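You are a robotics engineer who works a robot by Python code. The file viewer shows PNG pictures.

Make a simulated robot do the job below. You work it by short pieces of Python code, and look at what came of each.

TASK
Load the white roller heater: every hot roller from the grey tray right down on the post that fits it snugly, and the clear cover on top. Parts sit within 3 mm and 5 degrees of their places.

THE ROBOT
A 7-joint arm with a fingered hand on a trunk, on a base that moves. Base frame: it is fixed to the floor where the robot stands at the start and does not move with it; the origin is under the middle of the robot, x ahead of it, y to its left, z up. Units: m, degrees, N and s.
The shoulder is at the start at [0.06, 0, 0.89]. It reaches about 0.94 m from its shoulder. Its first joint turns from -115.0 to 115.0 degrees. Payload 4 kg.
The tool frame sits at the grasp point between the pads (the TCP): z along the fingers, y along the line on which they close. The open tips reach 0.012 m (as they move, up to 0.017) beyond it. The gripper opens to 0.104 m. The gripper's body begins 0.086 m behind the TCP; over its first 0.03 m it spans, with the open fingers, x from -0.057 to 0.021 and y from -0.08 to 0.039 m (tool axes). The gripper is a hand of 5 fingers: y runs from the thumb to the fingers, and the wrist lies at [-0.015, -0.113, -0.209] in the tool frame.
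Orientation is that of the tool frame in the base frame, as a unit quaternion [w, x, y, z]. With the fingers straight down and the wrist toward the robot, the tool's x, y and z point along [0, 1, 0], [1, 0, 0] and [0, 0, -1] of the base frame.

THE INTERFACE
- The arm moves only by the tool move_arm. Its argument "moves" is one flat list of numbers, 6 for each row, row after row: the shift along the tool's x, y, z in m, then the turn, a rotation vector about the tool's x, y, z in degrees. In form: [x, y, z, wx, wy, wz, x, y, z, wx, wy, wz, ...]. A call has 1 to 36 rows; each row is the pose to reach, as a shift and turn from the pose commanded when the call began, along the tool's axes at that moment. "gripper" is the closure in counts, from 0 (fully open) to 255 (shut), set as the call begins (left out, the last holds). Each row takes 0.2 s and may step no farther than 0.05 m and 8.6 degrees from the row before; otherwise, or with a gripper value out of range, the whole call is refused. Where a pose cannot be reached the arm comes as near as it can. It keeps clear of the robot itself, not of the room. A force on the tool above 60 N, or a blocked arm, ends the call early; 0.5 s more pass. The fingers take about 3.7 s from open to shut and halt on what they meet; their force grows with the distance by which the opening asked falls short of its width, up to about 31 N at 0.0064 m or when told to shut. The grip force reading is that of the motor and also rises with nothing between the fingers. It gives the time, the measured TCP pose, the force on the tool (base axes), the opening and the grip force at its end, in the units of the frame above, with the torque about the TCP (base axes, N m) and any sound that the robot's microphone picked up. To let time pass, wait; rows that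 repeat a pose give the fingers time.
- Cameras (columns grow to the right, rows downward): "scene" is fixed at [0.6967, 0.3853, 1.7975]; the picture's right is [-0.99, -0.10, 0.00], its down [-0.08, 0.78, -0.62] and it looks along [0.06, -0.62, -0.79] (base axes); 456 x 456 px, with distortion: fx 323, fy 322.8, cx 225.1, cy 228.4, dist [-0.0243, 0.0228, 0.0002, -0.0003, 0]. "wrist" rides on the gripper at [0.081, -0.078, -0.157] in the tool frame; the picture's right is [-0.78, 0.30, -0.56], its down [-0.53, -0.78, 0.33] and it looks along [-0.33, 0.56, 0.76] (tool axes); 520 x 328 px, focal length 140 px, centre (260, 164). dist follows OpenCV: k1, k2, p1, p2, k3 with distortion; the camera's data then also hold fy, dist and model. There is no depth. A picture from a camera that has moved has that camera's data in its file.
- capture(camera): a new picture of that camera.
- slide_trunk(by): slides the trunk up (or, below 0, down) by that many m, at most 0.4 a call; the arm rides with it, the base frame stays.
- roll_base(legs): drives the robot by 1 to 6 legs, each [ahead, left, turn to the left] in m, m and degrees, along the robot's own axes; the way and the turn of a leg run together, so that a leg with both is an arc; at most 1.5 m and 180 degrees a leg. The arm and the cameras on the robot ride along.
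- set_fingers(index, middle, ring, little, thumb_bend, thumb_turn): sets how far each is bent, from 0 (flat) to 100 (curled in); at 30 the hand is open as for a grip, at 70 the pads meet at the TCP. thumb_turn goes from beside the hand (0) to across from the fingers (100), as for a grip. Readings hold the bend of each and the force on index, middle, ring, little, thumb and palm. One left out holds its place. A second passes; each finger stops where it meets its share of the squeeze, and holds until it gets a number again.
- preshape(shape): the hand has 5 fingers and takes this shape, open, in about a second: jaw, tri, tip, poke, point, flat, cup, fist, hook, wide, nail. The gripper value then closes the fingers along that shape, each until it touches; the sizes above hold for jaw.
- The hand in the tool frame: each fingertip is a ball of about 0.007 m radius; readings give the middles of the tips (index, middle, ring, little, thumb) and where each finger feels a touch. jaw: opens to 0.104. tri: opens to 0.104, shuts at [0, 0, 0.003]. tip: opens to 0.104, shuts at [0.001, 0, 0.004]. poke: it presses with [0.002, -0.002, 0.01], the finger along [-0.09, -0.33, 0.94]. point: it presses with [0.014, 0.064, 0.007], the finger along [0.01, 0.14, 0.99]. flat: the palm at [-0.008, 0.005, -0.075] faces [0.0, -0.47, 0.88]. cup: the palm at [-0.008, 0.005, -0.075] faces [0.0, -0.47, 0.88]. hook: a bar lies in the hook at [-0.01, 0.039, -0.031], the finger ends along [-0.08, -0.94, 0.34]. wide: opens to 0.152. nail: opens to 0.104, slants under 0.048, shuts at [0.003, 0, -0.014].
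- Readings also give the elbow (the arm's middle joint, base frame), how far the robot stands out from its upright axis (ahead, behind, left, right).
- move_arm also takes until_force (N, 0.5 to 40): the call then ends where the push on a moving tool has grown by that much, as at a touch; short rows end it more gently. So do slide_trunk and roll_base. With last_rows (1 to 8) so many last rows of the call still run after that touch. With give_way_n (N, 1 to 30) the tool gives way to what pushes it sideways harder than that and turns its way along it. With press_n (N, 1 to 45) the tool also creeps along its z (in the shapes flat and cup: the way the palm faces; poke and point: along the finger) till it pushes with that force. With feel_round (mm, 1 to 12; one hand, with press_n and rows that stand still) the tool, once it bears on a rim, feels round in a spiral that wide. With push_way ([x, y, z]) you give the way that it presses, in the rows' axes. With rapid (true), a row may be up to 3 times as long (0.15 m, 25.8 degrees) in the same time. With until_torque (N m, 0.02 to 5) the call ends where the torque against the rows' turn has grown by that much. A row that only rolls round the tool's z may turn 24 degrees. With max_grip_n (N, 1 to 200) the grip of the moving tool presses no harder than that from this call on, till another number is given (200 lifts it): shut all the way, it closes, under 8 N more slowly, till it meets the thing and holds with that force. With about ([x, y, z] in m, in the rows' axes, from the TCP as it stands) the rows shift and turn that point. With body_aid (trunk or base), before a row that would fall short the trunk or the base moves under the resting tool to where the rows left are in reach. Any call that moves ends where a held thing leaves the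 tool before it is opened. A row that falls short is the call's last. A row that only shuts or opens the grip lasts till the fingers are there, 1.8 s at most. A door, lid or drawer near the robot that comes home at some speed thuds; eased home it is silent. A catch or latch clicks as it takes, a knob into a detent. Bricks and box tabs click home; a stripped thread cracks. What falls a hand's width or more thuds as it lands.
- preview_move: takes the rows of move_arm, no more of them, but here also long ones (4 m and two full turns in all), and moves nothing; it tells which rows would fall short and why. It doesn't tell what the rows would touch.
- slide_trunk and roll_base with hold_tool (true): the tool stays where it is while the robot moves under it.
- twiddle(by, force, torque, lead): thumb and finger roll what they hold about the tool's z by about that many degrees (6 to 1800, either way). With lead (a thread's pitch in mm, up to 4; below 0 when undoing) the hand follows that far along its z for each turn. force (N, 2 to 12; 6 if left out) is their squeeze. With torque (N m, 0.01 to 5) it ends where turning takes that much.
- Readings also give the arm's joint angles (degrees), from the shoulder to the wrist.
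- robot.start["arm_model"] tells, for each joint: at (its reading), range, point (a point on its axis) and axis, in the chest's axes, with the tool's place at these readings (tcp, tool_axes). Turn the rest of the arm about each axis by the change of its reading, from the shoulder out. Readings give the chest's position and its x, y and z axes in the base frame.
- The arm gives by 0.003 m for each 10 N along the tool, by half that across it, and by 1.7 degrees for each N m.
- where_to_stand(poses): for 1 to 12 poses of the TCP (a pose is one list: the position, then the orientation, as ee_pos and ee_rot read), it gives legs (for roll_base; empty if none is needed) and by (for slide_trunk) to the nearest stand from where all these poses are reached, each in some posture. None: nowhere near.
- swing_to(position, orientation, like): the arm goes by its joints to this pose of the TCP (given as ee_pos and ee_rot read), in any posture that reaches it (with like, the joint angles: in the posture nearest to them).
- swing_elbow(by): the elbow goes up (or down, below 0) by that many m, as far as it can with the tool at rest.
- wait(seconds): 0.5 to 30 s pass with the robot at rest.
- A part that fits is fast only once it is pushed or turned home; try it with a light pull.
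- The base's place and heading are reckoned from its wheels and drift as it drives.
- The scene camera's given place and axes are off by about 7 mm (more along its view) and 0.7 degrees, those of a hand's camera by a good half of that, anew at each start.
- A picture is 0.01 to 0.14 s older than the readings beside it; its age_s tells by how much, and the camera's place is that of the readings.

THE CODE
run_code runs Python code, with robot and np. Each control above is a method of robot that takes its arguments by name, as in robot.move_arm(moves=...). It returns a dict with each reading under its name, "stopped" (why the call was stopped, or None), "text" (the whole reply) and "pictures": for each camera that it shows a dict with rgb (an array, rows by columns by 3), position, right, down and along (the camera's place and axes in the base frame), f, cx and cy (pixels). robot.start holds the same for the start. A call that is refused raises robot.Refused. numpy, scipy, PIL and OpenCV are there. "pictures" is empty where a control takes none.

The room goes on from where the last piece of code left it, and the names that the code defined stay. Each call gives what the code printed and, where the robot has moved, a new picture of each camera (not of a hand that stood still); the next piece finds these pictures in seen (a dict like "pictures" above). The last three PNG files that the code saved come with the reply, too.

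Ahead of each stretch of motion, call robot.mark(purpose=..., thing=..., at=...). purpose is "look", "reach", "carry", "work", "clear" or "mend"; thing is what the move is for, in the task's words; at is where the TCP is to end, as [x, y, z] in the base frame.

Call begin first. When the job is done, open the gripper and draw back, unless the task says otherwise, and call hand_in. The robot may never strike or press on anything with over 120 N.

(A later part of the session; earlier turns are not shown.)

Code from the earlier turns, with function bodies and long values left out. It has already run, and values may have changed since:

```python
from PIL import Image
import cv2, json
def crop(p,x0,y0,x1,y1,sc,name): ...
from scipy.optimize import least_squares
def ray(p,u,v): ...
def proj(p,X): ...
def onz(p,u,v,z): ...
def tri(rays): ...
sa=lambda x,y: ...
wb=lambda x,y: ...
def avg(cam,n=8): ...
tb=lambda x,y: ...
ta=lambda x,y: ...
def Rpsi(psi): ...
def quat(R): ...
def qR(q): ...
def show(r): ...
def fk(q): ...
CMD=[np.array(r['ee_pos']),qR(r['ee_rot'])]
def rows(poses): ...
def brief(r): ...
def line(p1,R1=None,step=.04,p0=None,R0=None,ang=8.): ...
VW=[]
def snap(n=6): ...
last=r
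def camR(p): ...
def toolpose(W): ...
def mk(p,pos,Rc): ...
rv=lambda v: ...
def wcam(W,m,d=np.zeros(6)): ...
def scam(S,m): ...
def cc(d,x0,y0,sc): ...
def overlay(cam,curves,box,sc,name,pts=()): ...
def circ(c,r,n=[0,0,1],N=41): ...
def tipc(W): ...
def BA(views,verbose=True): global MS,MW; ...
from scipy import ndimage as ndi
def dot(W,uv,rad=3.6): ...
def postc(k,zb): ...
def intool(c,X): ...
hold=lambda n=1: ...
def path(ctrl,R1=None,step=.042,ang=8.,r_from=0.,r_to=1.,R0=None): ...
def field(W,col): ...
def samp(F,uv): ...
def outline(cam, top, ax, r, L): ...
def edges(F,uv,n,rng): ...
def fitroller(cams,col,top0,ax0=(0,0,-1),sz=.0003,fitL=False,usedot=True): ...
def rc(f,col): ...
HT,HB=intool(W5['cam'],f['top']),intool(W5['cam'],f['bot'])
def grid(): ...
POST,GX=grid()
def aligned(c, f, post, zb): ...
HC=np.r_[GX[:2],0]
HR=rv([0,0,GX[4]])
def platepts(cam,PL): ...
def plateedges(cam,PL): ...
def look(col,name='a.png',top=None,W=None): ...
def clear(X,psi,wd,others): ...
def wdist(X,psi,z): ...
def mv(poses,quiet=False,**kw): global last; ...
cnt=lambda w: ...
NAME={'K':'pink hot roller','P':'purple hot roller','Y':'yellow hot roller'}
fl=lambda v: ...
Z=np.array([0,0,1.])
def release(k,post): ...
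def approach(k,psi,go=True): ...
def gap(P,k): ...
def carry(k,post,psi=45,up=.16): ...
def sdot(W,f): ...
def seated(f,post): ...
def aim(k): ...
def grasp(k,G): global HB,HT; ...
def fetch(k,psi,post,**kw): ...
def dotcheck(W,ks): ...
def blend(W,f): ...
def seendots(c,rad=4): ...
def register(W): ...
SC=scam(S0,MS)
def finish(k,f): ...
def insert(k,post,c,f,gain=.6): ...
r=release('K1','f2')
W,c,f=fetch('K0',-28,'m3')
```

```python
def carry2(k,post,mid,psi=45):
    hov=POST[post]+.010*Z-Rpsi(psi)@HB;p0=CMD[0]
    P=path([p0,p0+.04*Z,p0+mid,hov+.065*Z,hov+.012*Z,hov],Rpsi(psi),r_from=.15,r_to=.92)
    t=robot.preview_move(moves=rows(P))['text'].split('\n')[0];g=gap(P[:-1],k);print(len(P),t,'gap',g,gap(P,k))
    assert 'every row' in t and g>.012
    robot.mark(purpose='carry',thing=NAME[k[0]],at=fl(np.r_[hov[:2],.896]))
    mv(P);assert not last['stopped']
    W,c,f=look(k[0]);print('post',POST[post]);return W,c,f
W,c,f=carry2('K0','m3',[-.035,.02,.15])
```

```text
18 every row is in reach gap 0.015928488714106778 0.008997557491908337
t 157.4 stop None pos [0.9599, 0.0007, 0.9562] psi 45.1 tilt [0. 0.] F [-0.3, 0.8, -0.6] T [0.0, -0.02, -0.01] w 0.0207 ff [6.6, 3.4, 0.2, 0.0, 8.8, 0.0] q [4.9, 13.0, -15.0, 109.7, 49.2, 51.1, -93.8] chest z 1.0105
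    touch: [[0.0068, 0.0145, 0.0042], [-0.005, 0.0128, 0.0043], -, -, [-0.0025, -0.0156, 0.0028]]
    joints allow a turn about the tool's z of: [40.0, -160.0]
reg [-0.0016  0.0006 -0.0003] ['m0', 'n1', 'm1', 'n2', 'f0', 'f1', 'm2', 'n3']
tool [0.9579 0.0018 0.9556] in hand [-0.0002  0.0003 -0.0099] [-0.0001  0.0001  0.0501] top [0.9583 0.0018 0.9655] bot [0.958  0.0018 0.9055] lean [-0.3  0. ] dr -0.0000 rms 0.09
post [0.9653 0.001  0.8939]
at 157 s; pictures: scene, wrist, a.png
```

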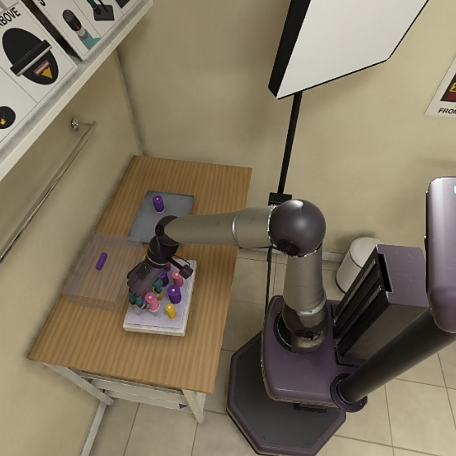

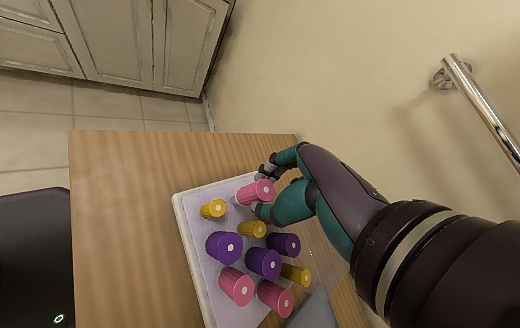

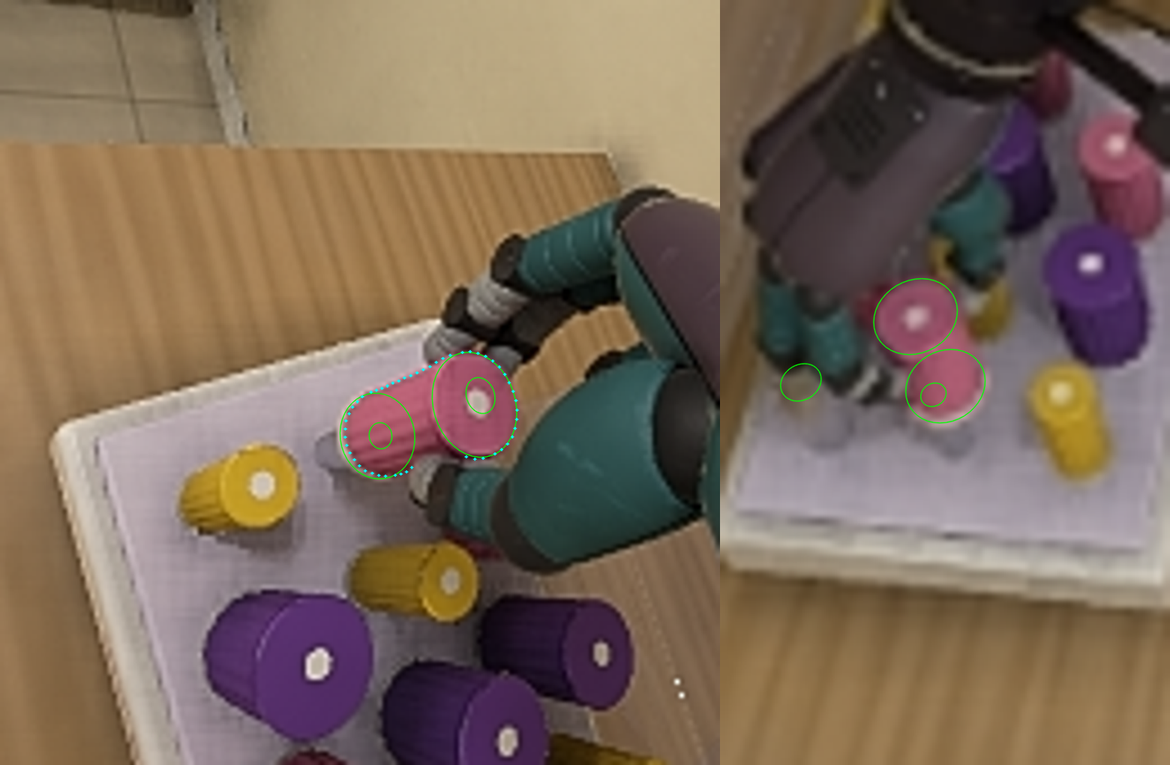

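```python
CMD[1]=rv([0,0,np.radians(.3)])@CMD[1]
print(sdot(W,f))
W,c,f=insert('K0','m3',c,f);seated(f,'m3')
```

```text
[-0.0007  0.0009  0.    ]
t 160.9 stop stopped in row 13: the force on the tool changed by as much as was asked; the commanded pose now lies on the row's line, as far along as the tool got pos [0.9665, 0.0003, 0.8971] psi 45.1 tilt [0. 0.] F [-2.1, -0.9, 0.8] T [0.0, 0.02, 0.0] w 0.0216 ff [8.3, 4.9, 0.1, 0.1, 12.0, 0.1] q [5.3, 20.4, -14.7, 111.9, 57.8, 46.1, -104.4] chest z 1.0106
    touch: [[0.0057, 0.0161, 0.0035], [-0.005, 0.0128, 0.0027], -, -, [-0.0011, -0.0152, 0.003]]
    joints allow a turn about the tool's z of: [40.0, -160.0]
    stopped in row 13: the force on the tool changed by as much as was asked; the commanded pose now lies on the row's line, as far along as the tool got
reg [-0.0009  0.0004 -0.0005] ['n1', 'm1', 'n2', 'f0', 'f1', 'n3']
tool [0.9659 0.0005 0.8965] in hand [-0.      0.0003 -0.0099] [-0.0011  0.0011  0.0501] top [0.9661 0.0007 0.9064] bot [0.9674 0.0005 0.8465] lean [ 1.3 -0.2] dr 0.0001 rms 0.07
seated True
at 161 s; pictures: scene, wrist, b.png
```

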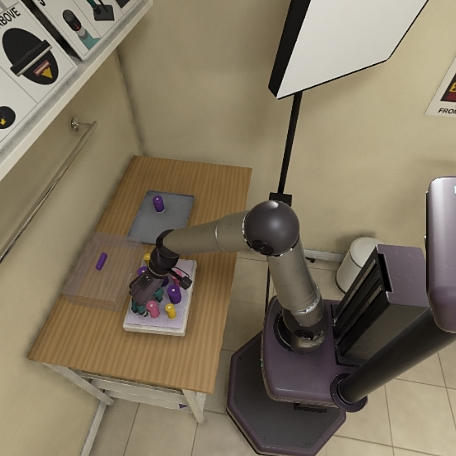

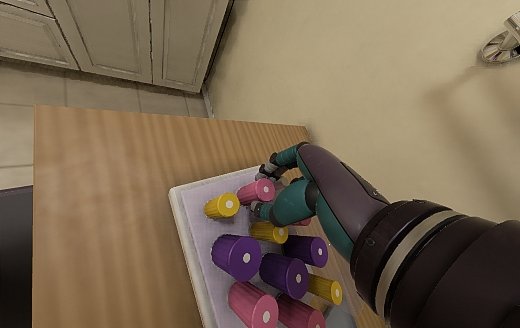

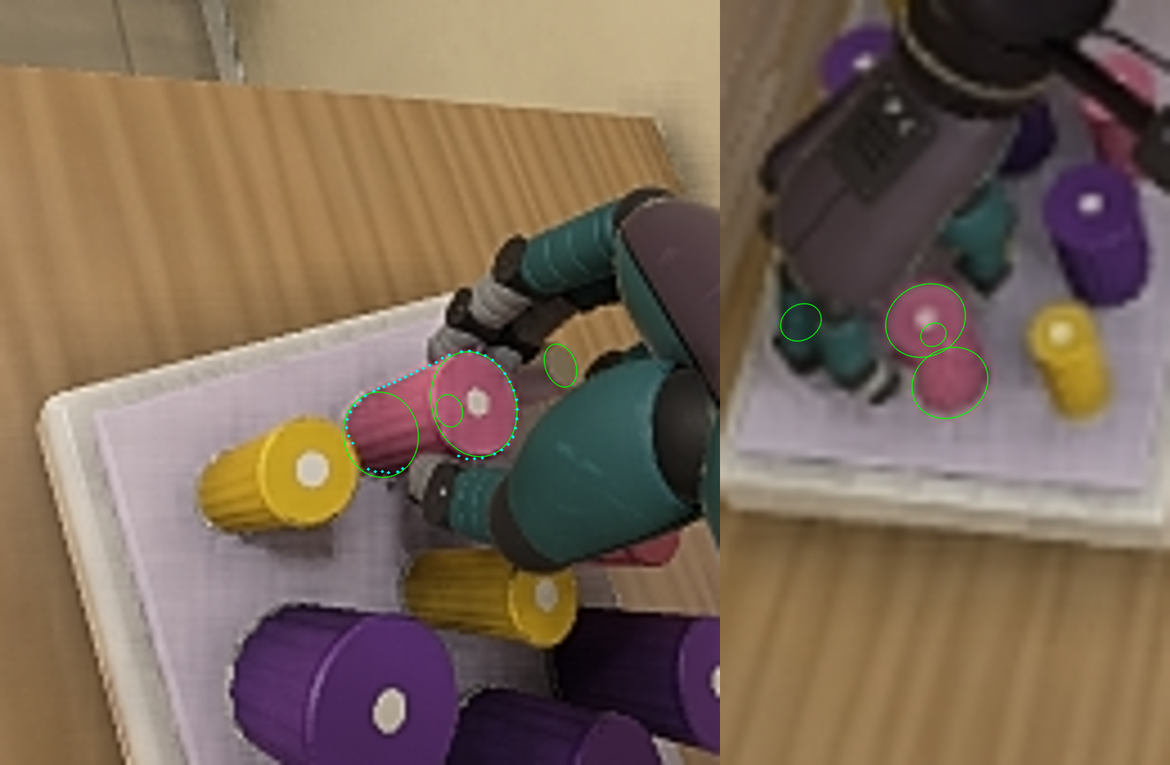

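```python
r=release('K0','m3');assert r['grip_width']>.036
G=approach('P1',-3);assert not last['stopped'] and np.linalg.norm((G-CMD[0])[:2])<.007
grasp('P1',G)
W,c,f=carry2('P1','f3',[-.02,.09,.15])
```

```text
t 162.3 stop None pos [0.9683, 0.0005, 0.8972] psi 45.1 tilt [0. 0.] F [-0.1, 0.4, -0.4] T [-0.02, -0.05, 0.01] w 0.0407 ff [0.0, 0.0, 0.1, 0.0, 0.0, 0.0] q [5.4, 20.5, -14.7, 111.9, 57.9, 46.1, -104.5] chest z 1.0107
    mean force: [-0.46, -0.27, 0.15]
    joints allow a turn about the tool's z of: [40.0, -160.0]
15 every row is in reach
t 166.9 stop None pos [1.0684, -0.4638, 0.8867] psi -3.2 tilt [0. 0.] F [-0.2, -0.8, -0.5] T [-0.01, -0.04, 0.03] w 0.0461 ff [0.1, 0.0, 0.0, 0.1, 0.0, 0.0] q [40.2, 63.8, -28.3, 41.5, 60.4, 60.7, -68.0] chest z 1.0091
    joints allow a turn about the tool's z of: [110.0, -20.0]
roller [ 1.0671 -0.4648  0.8647] map [ 1.0686 -0.4639  0.8647] tool [ 1.069  -0.4639  0.8864] cmd [ 1.0686 -0.4639  0.887 ]
t 169.7 stop None pos [1.0666, -0.4661, 0.8542] psi -3.2 tilt [0. 0.] F [-0.9, -0.8, 1.1] T [0.03, 0.0, -0.01] w 0.0301 ff [5.1, 2.3, 0.0, 0.1, 8.2, 0.1] q [40.7, 65.7, -26.7, 43.2, 61.1, 57.9, -70.8] chest z 1.0091
    mean force: [-0.12, -0.09, 0.48]
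    touch: [[0.0069, 0.0174, 0.0041], [-0.0066, 0.0171, 0.0042], -, -, [-0.0004, -0.0205, 0.0035]]
    joints allow a turn about the tool's z of: [120.0, -20.0]
held [-0.0003 -0.0006 -0.0095] [-0.0014 -0.0002  0.0505] rms 0.09
16 every row is in reach gap 0.01918327800933192 0.00937804659758501
t 174.2 stop None pos [1.0219, 0.0021, 0.9546] psi 44.8 tilt [ 0.17 -0.19] F [-0.3, 0.2, -0.4] T [-0.02, -0.04, -0.05] w 0.0305 ff [7.5, 3.6, 0.1, 0.0, 10.9, 0.0] q [1.7, 21.9, -16.9, 98.5, 50.9, 52.4, -90.8] chest z 1.011
    touch: [[0.0066, 0.017, 0.0036], [-0.0076, 0.0172, 0.0044], -, -, [-0.0013, -0.0194, 0.0025]]
    joints allow a turn about the tool's z of: [230.0, -140.0]
reg [-0.0007  0.0013 -0.0004] ['m1', 'n2', 'f0', 'f1', 'm2', 'n3', 'f2', 'm3']
tool [1.0213 0.0041 0.9538] in hand [ 0.0002 -0.0004 -0.0095] [-0.0026  0.0001  0.0504] top [1.0208 0.004  0.9633] bot [1.0233 0.0022 0.9034] lean [ 2.4 -1.7] dr 0.0004 rms 0.08
post [1.0192 0.0014 0.8939]
at 174 s; pictures: scene, wrist, c.png, a.png
```

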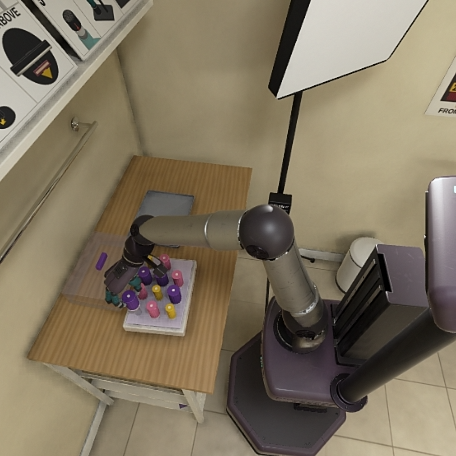

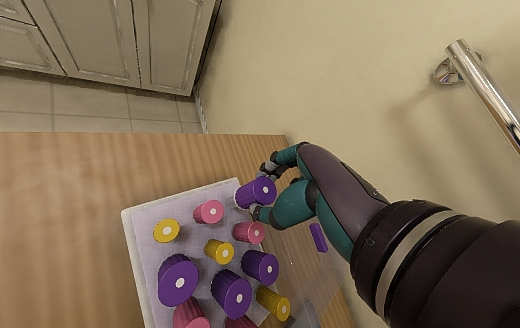

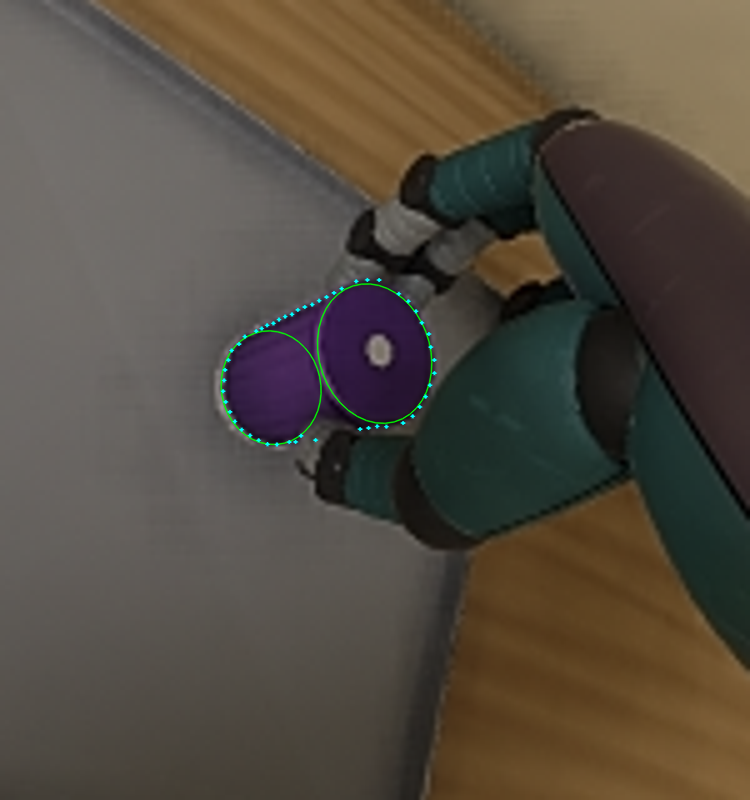

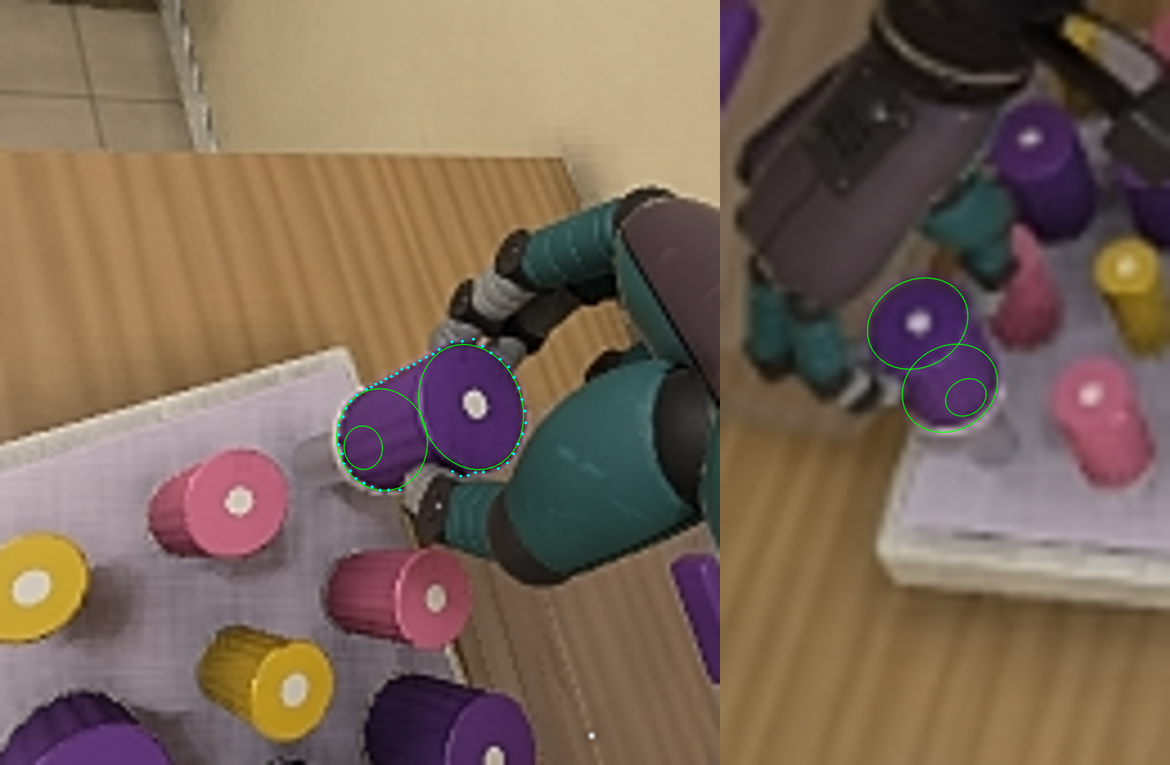

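```python
print(sdot(W,f))
overlay(c,[circ(np.r_[POST['f3'][:2],.846],.0105)],(215,175,265,225),12,'a.png')
POST['f3']=POST['f3']+[.0005,-.0003,0]
W,c,f=insert('P1','f3',c,f);seated(f,'f3')
```

```text
[-0.0008  0.0003  0.    ]
t 177.7 stop stopped in row 13: the force on the tool changed by as much as was asked; the commanded pose now lies on the row's line, as far along as the tool got pos [1.0195, 0.0004, 0.8982] psi 44.7 tilt [-1.32  1.3 ] F [3.5, 1.7, 1.0] T [0.02, -0.06, -0.04] w 0.0306 ff [8.9, 5.6, 0.0, 0.0, 10.4, 0.0] q [3.8, 27.7, -15.6, 101.1, 57.3, 49.6, -98.7] chest z 1.0108
    touch: [[0.0075, 0.0182, 0.0038], [-0.0076, 0.0172, 0.0032], -, -, [-0.0006, -0.0202, 0.0027]]
    joints allow a turn about the tool's z of: [240.0, -150.0]
    stopped in row 13: the force on the tool changed by as much as was asked; the commanded pose now lies on the row's line, as far along as the tool got
reg [-0.0011  0.0005 -0.0001] ['m1', 'f1', 'm2', 'n3', 'm3']
tool [1.0181 0.001  0.8979] in hand [-0.0001 -0.0002 -0.0095] [-0.0032  0.0008  0.0504] top [1.0181 0.0005 0.9074] bot [1.0197 0.0004 0.8475] lean [ 1.5 -0.1] dr 0.0005 rms 0.04
seated True
at 178 s; pictures: scene, wrist, a.png, b.png
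```

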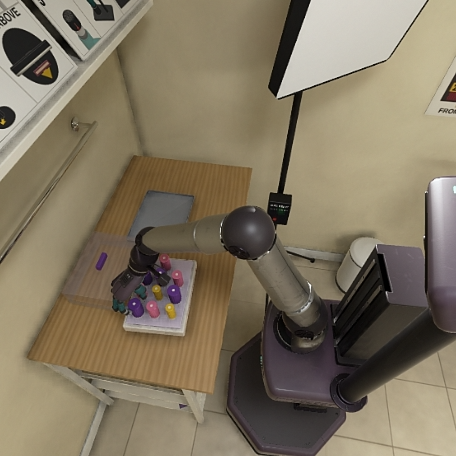

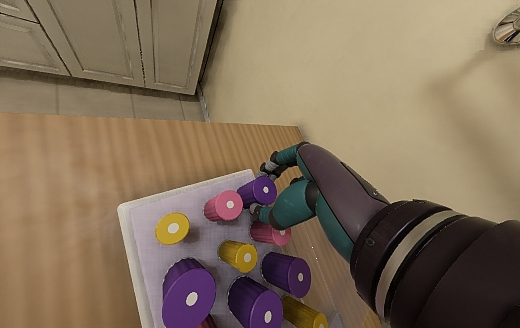

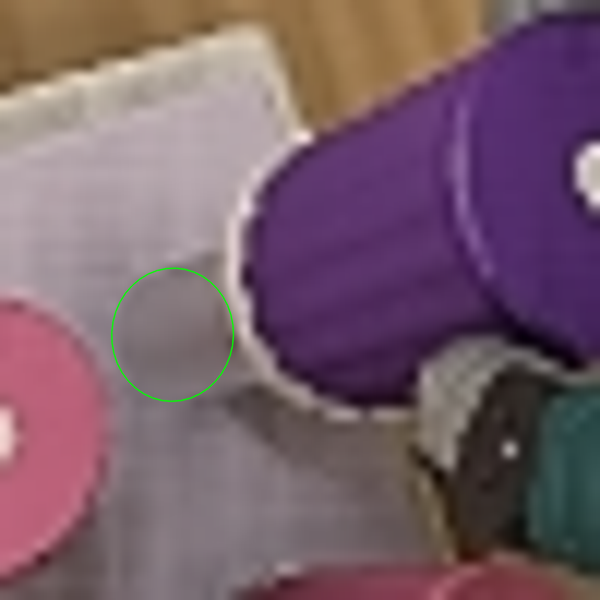

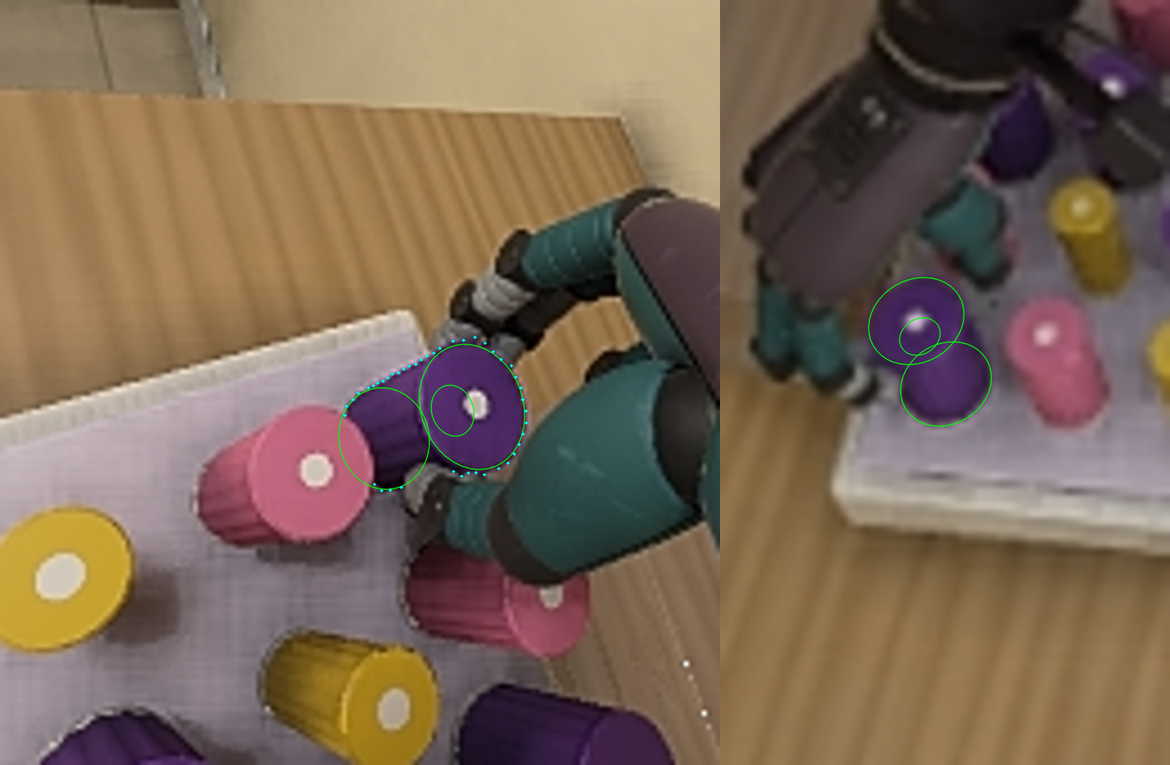

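```python
for i,V in enumerate(VW): print(i,V['cam']['tool'][0],proj(V['cam'],[1.177,-.14,.885])[0].round())
def enh(cam,box,sc,name,k=2.2):
    x0,y0,x1,y1=box;a=cam['flt'][y0:y1,x0:x1];a=np.clip((a-a.mean((0,1)))*k+128,0,255).astype(np.uint8)
    Image.fromarray(a).resize(((x1-x0)*sc,(y1-y0)*sc),Image.BICUBIC).save(name)
enh(VW[9]['cam'],(160,0,310,180),8,'a.png');enh(VW[1]['cam'],(195,55,310,170),10,'b.png');enh(SC,(55,222,155,322),11,'c.png')
```

```text
0 [ 0.7416 -0.2381  1.0939] [244.  93.]
1 [ 0.9199 -0.3014  0.971 ] [264. 100.]
2 [ 0.9881 -0.338   0.9076] [284.  97.]
3 [ 0.9895 -0.3385  0.853 ] [301.  80.]
4 [ 0.9896 -0.3385  0.8531] [300.  80.]
5 [ 0.9634 -0.1672  0.9531] [302. 163.]
6 [ 0.9679 -0.1711  0.9297] [308. 159.]
7 [ 0.967  -0.1689  0.8962] [319. 155.]
8 [ 0.9668 -0.1692  0.896 ] [319. 154.]
9 [ 1.0621 -0.3289  0.8873] [250.  77.]
10 [ 1.0636 -0.3308  0.8536] [259.  60.]
11 [ 0.9123 -0.1151  0.954 ] [319. 177.]
12 [ 0.9136 -0.1143  0.8976] [339. 171.]
13 [ 1.0008 -0.3981  0.8869] [283.  74.]
14 [ 0.9997 -0.3994  0.8533] [293.  62.]
15 [ 0.9636 -0.1122  0.9521] [311. 182.]
16 [ 0.9657 -0.1124  0.8966] [331. 176.]
17 [ 0.9858 -0.492   0.8881] [129. -48.]
18 [ 0.9858 -0.492   0.8881] [129. -48.]
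19 [ 0.9813 -0.4943  0.8534] [126. -88.]
20 [ 0.9094 -0.058   0.9513] [328. 195.]
21 [ 0.9117 -0.0578  0.897 ] [350. 192.]
22 [ 1.1204 -0.4097  0.8866] [87.  9.]
23 [ 1.1203 -0.4145  0.855 ] [ 67. -38.]
24 [ 1.0199 -0.1666  0.9569] [288. 168.]
25 [ 1.0242 -0.1696  0.8991] [306. 158.]
26 [ 1.1244 -0.3608  0.8891] [168.  52.]
27 [ 1.1232 -0.3596  0.8537] [172.  24.]
28 [ 1.0174 -0.1077  0.9537] [299. 190.]
29 [ 1.0191 -0.1119  0.9043] [315. 184.]
30 [ 1.0194 -0.1118  0.8972] [318. 183.]
31 [ 1.1244 -0.4587  0.8872] [-1387.    44.]
32 [ 1.1221 -0.4564  0.8547] [-86026. -11079.]
33 [ 0.963  -0.0496  0.9558] [319. 205.]
34 [ 0.9636 -0.0542  0.898 ] [341. 200.]
35 [ 1.1284 -0.5095  0.8883] [1939.  -53.]
36 [ 1.1249 -0.5091  0.853 ] [1027.  101.]
37 [ 0.9067 -0.      0.9526] [337. 215.]
38 [0.9106 0.0008 0.8971] [357. 214.]
39 [ 1.063  -0.3938  0.8853] [216.  39.]
40 [ 1.061  -0.3974  0.8564] [222.  19.]
41 [ 1.0185 -0.0551  0.9577] [306. 211.]
42 [ 1.0197 -0.0583  0.8979] [328. 207.]
43 [ 1.081  -0.5193  0.8873] [-2967.  -792.]
44 [ 1.0742 -0.5195  0.8533] [4731. 1825.]
45 [0.9579 0.0018 0.9556] [328. 223.]
46 [0.9659 0.0005 0.8965] [350. 224.]
47 [ 1.069  -0.4639  0.8864] [ 18. -56.]
48 [ 1.0664 -0.4654  0.8537] [ -14. -123.]
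49 [1.0213 0.0041 0.9538] [316. 236.]
50 [1.0181 0.001  0.8979] [344. 235.]
at 178 s; pictures: a.png, b.png, c.png
```

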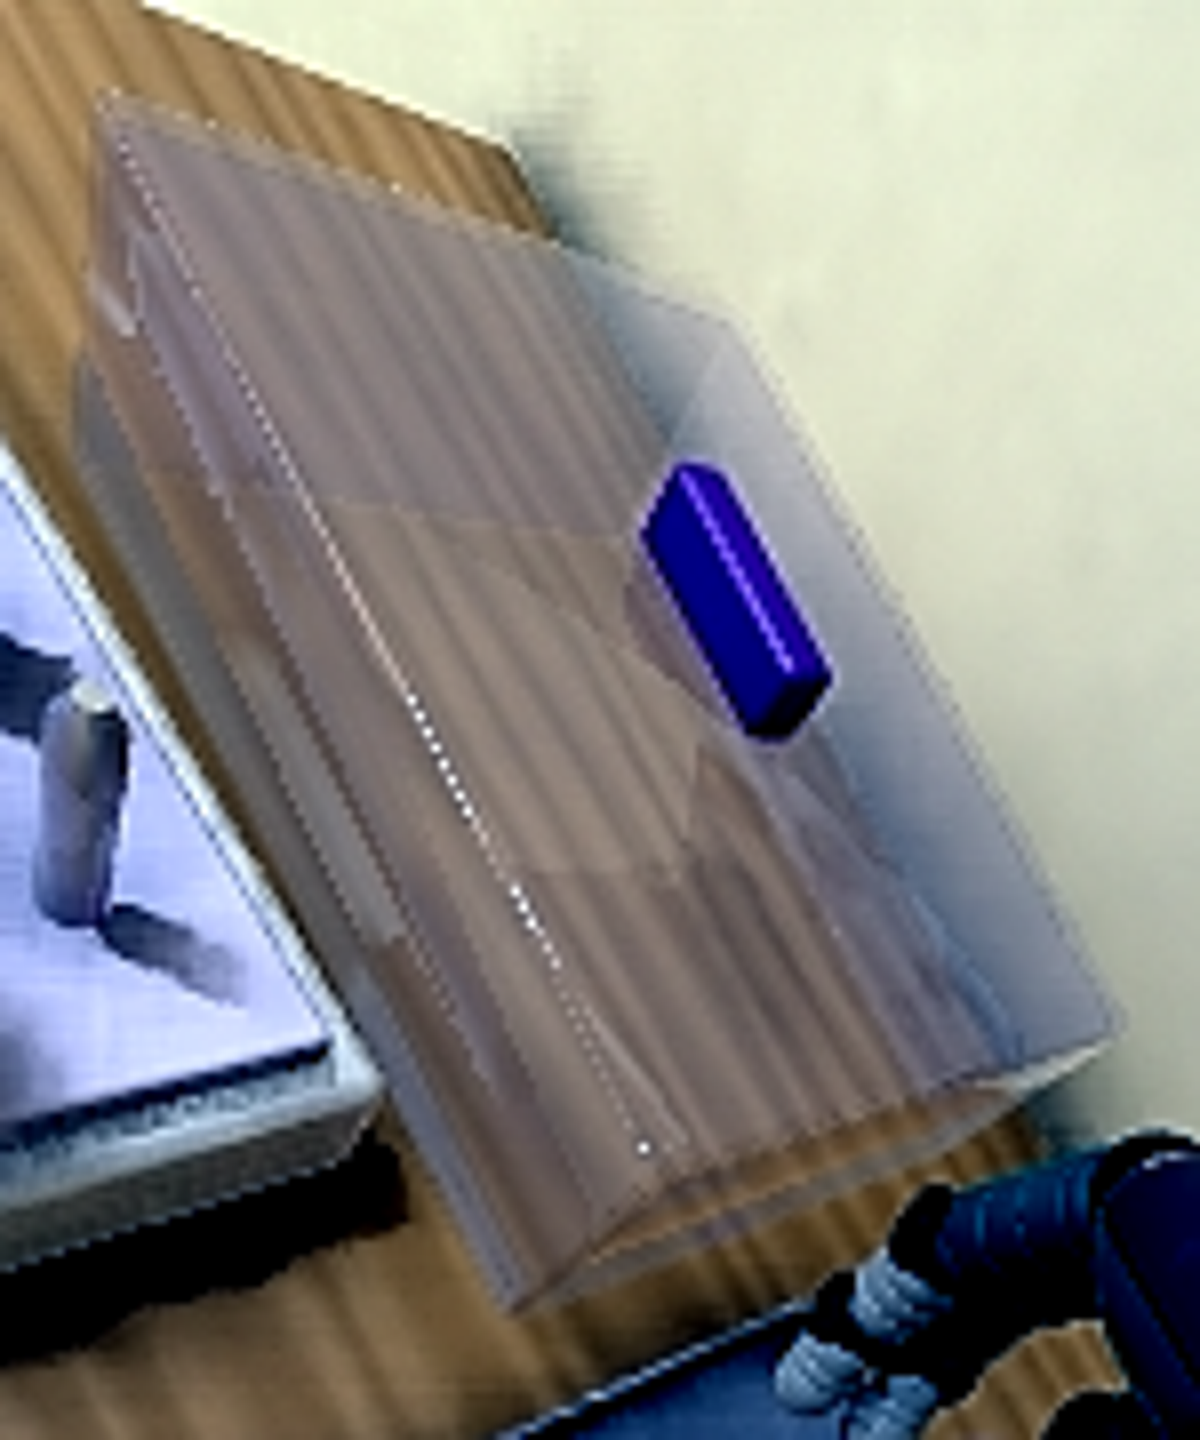

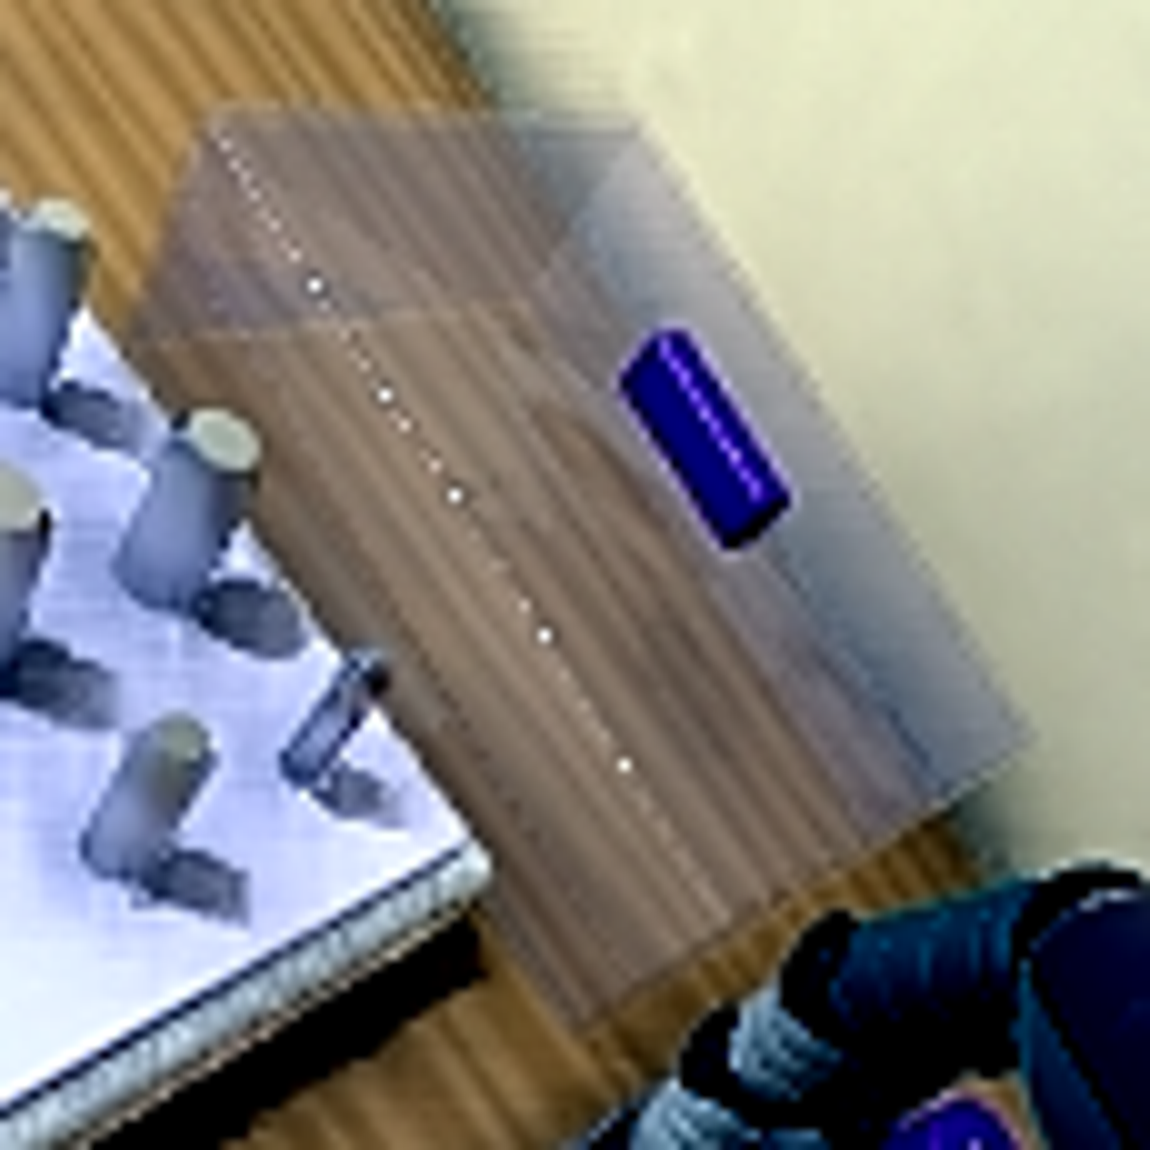

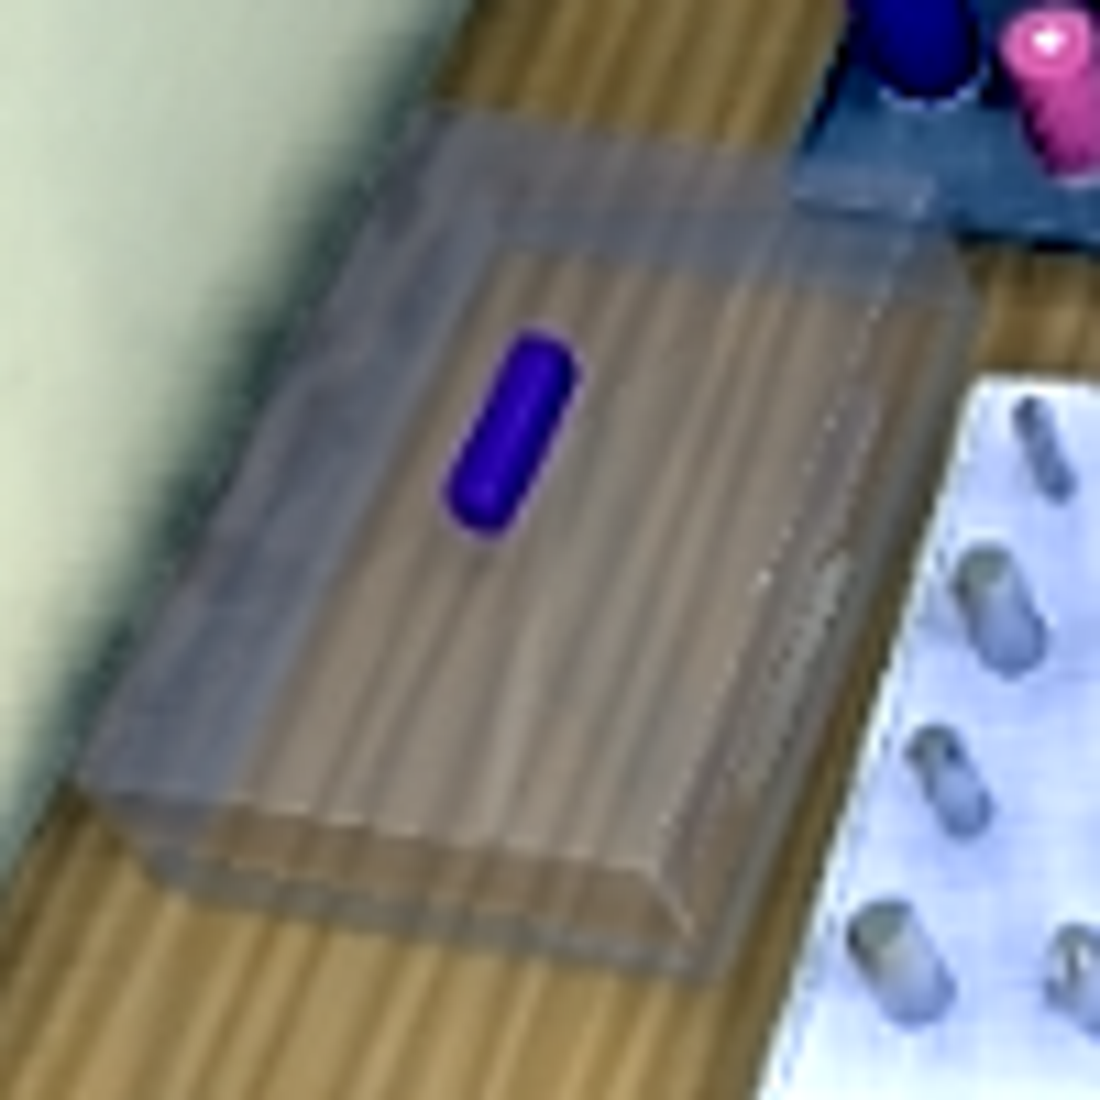

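```python
CO=[(VW[9]['cam'],cc({(-1,1,1):(102,88),(1,1,1):(735,318),(1,-1,1):(1128,1022),(-1,-1,0):(512,1322),(-1,1,0):(68,450)},160,0,8)),
(VW[1]['cam'],cc({(-1,1,1):(212,105),(1,1,1):(640,116),(1,-1,1):(1035,742),(-1,-1,0):(580,1036),(-1,1,0):(122,335)},195,55,10)),
(SC,cc({(1,1,1):(70,785),(1,-1,1):(425,100),(-1,-1,1):(935,178),(-1,-1,0):(985,300),(-1,1,0):(716,992),(1,1,0):(170,895)},55,222,11))]
cor=lambda x,k:x[:3]+rv([0,0,x[3]])@(np.array(k)*x[4:7])
ff=least_squares(lambda x:np.concatenate([proj(c_,cor(x,k))[0]-u for c_,o in CO for k,u in o.items()]),[1.177,-.14,.8,-.05,.088,.122,.076],x_scale=.001);CV=ff.x;print(CV,np.degrees(CV[3]),ff.fun.round(1))
sph=np.array([[np.cos(a)*np.cos(b),np.sin(a)*np.cos(b),np.sin(b)] for a in np.linspace(0,2*np.pi,16,endpoint=False) for b in np.linspace(-np.pi/2,np.pi/2,9)])
DIRS=np.array([[np.cos(a),np.sin(a)] for a in np.linspace(0,2*np.pi,72,endpoint=False)])
SG=np.array([[a,b,c_] for a in(-1,1) for b in(-1,1) for c_ in(-1,1)])
def hpts(cen,Rm,hs,r=.003): return cen+((SG*(np.array(hs)-r))[:,None]+r*sph).reshape(-1,3)@Rm.T
def hcont(cam,X):
    u,v=proj(cam,X)[0].astype(int);x0,y0=max(u-35,0),max(v-35,0);g=cam['flt'][y0:v+35,x0:u+35];g=cv2.resize(g,None,fx=6,fy=6,interpolation=cv2.INTER_LINEAR)
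    core=(g[...,2]-g[...,1]>18);lab,_=ndi.label(core);core=lab==lab[(v-y0)*6,(u-x0)*6];near=ndi.binary_dilation(core,iterations=14)
    ring=ndi.binary_dilation(near,iterations=8)&~near;bg=ndi.gaussian_filter(g[...,1]*ring,15)/(ndi.gaussian_filter(ring*1.,15)+1e-9)
    m=ndi.binary_fill_holes((near&(g[...,1]<(bg+np.median(g[...,1][core]))/2))|ndi.binary_erosion(core,iterations=4))
    cs=max(cv2.findContours(m.astype(np.uint8),cv2.RETR_EXTERNAL,cv2.CHAIN_APPROX_NONE)[0],key=len)[::5,0];return (cs+.5)/6+[x0,y0]
from scipy.spatial import ConvexHull
def hdist(uvm,pts):
    e=ConvexHull(uvm).equations;return (pts@e[:,:2].T+e[:,2]).max(1)
cams=[VW[i]['cam'] for i in(0,1,2,3,9,10,13,26,39,49)]+[SC];HCs=[hcont(c_,[1.176,-.141,.886]) for c_ in cams]
ff=least_squares(lambda x:np.concatenate([hdist(proj(c_,hpts(x[:3],rv([0,0,x[3]]),x[4:7],x[7])),h) for c_,h in zip(cams,HCs)]),[1.176,-.141,.886,-.05,.008,.03,.01,.003],x_scale=.001,loss='soft_l1',f_scale=.4);HD=ff.x;print(HD,np.degrees(HD[3]),np.abs(ff.fun).mean())
def boxc(cen,Rm,hs):
    P=cen+(SG*hs)@Rm.T;return [P[[i,j]] for i in range(8) for j in range(i) if np.abs(SG[i]-SG[j]).sum()==2]
cur=boxc(CV[:3]+CV[6]/2*Z,rv([0,0,CV[3]]),CV[4:7]*[1,1,.5])+boxc(HD[:3],rv([0,0,HD[3]]),HD[4:7])
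overlay(VW[9]['cam'],cur,(160,0,310,180),7,'a.png');overlay(VW[26]['cam'],cur,(60,0,290,180),6,'b.png')
overlay(VW[9]['cam'],boxc(HC+.843*Z,HR,[.085,.119,.0025])+boxc(HC+.8205*Z,HR,[.0935,.1275,.02]),(0,100,220,210),7,'c.png')
```

```text
[ 1.1749 -0.1429  0.7996 -0.0586  0.0876  0.1237  0.0785] -3.356685553992631 [-0.3  0.1  0.1 -0.9 -0.1  1.   0.4 -0.7  0.7 -0.1 -0.9  0.3 -0.2  0.2 -0.1  0.2 -0.4  0.2 -0.3  0.2 -0.5 -0.8 -0.1  0.1 -0.1 -0.7 -0.1  0.8  0.2 -0.5  0.
  0.1]
[ 1.1752 -0.1425  0.8906 -0.0599  0.0073  0.0288  0.0104  0.0029] -3.431233390027976 0.27862767468567473
at 178 s; pictures: a.png, b.png, c.png
```

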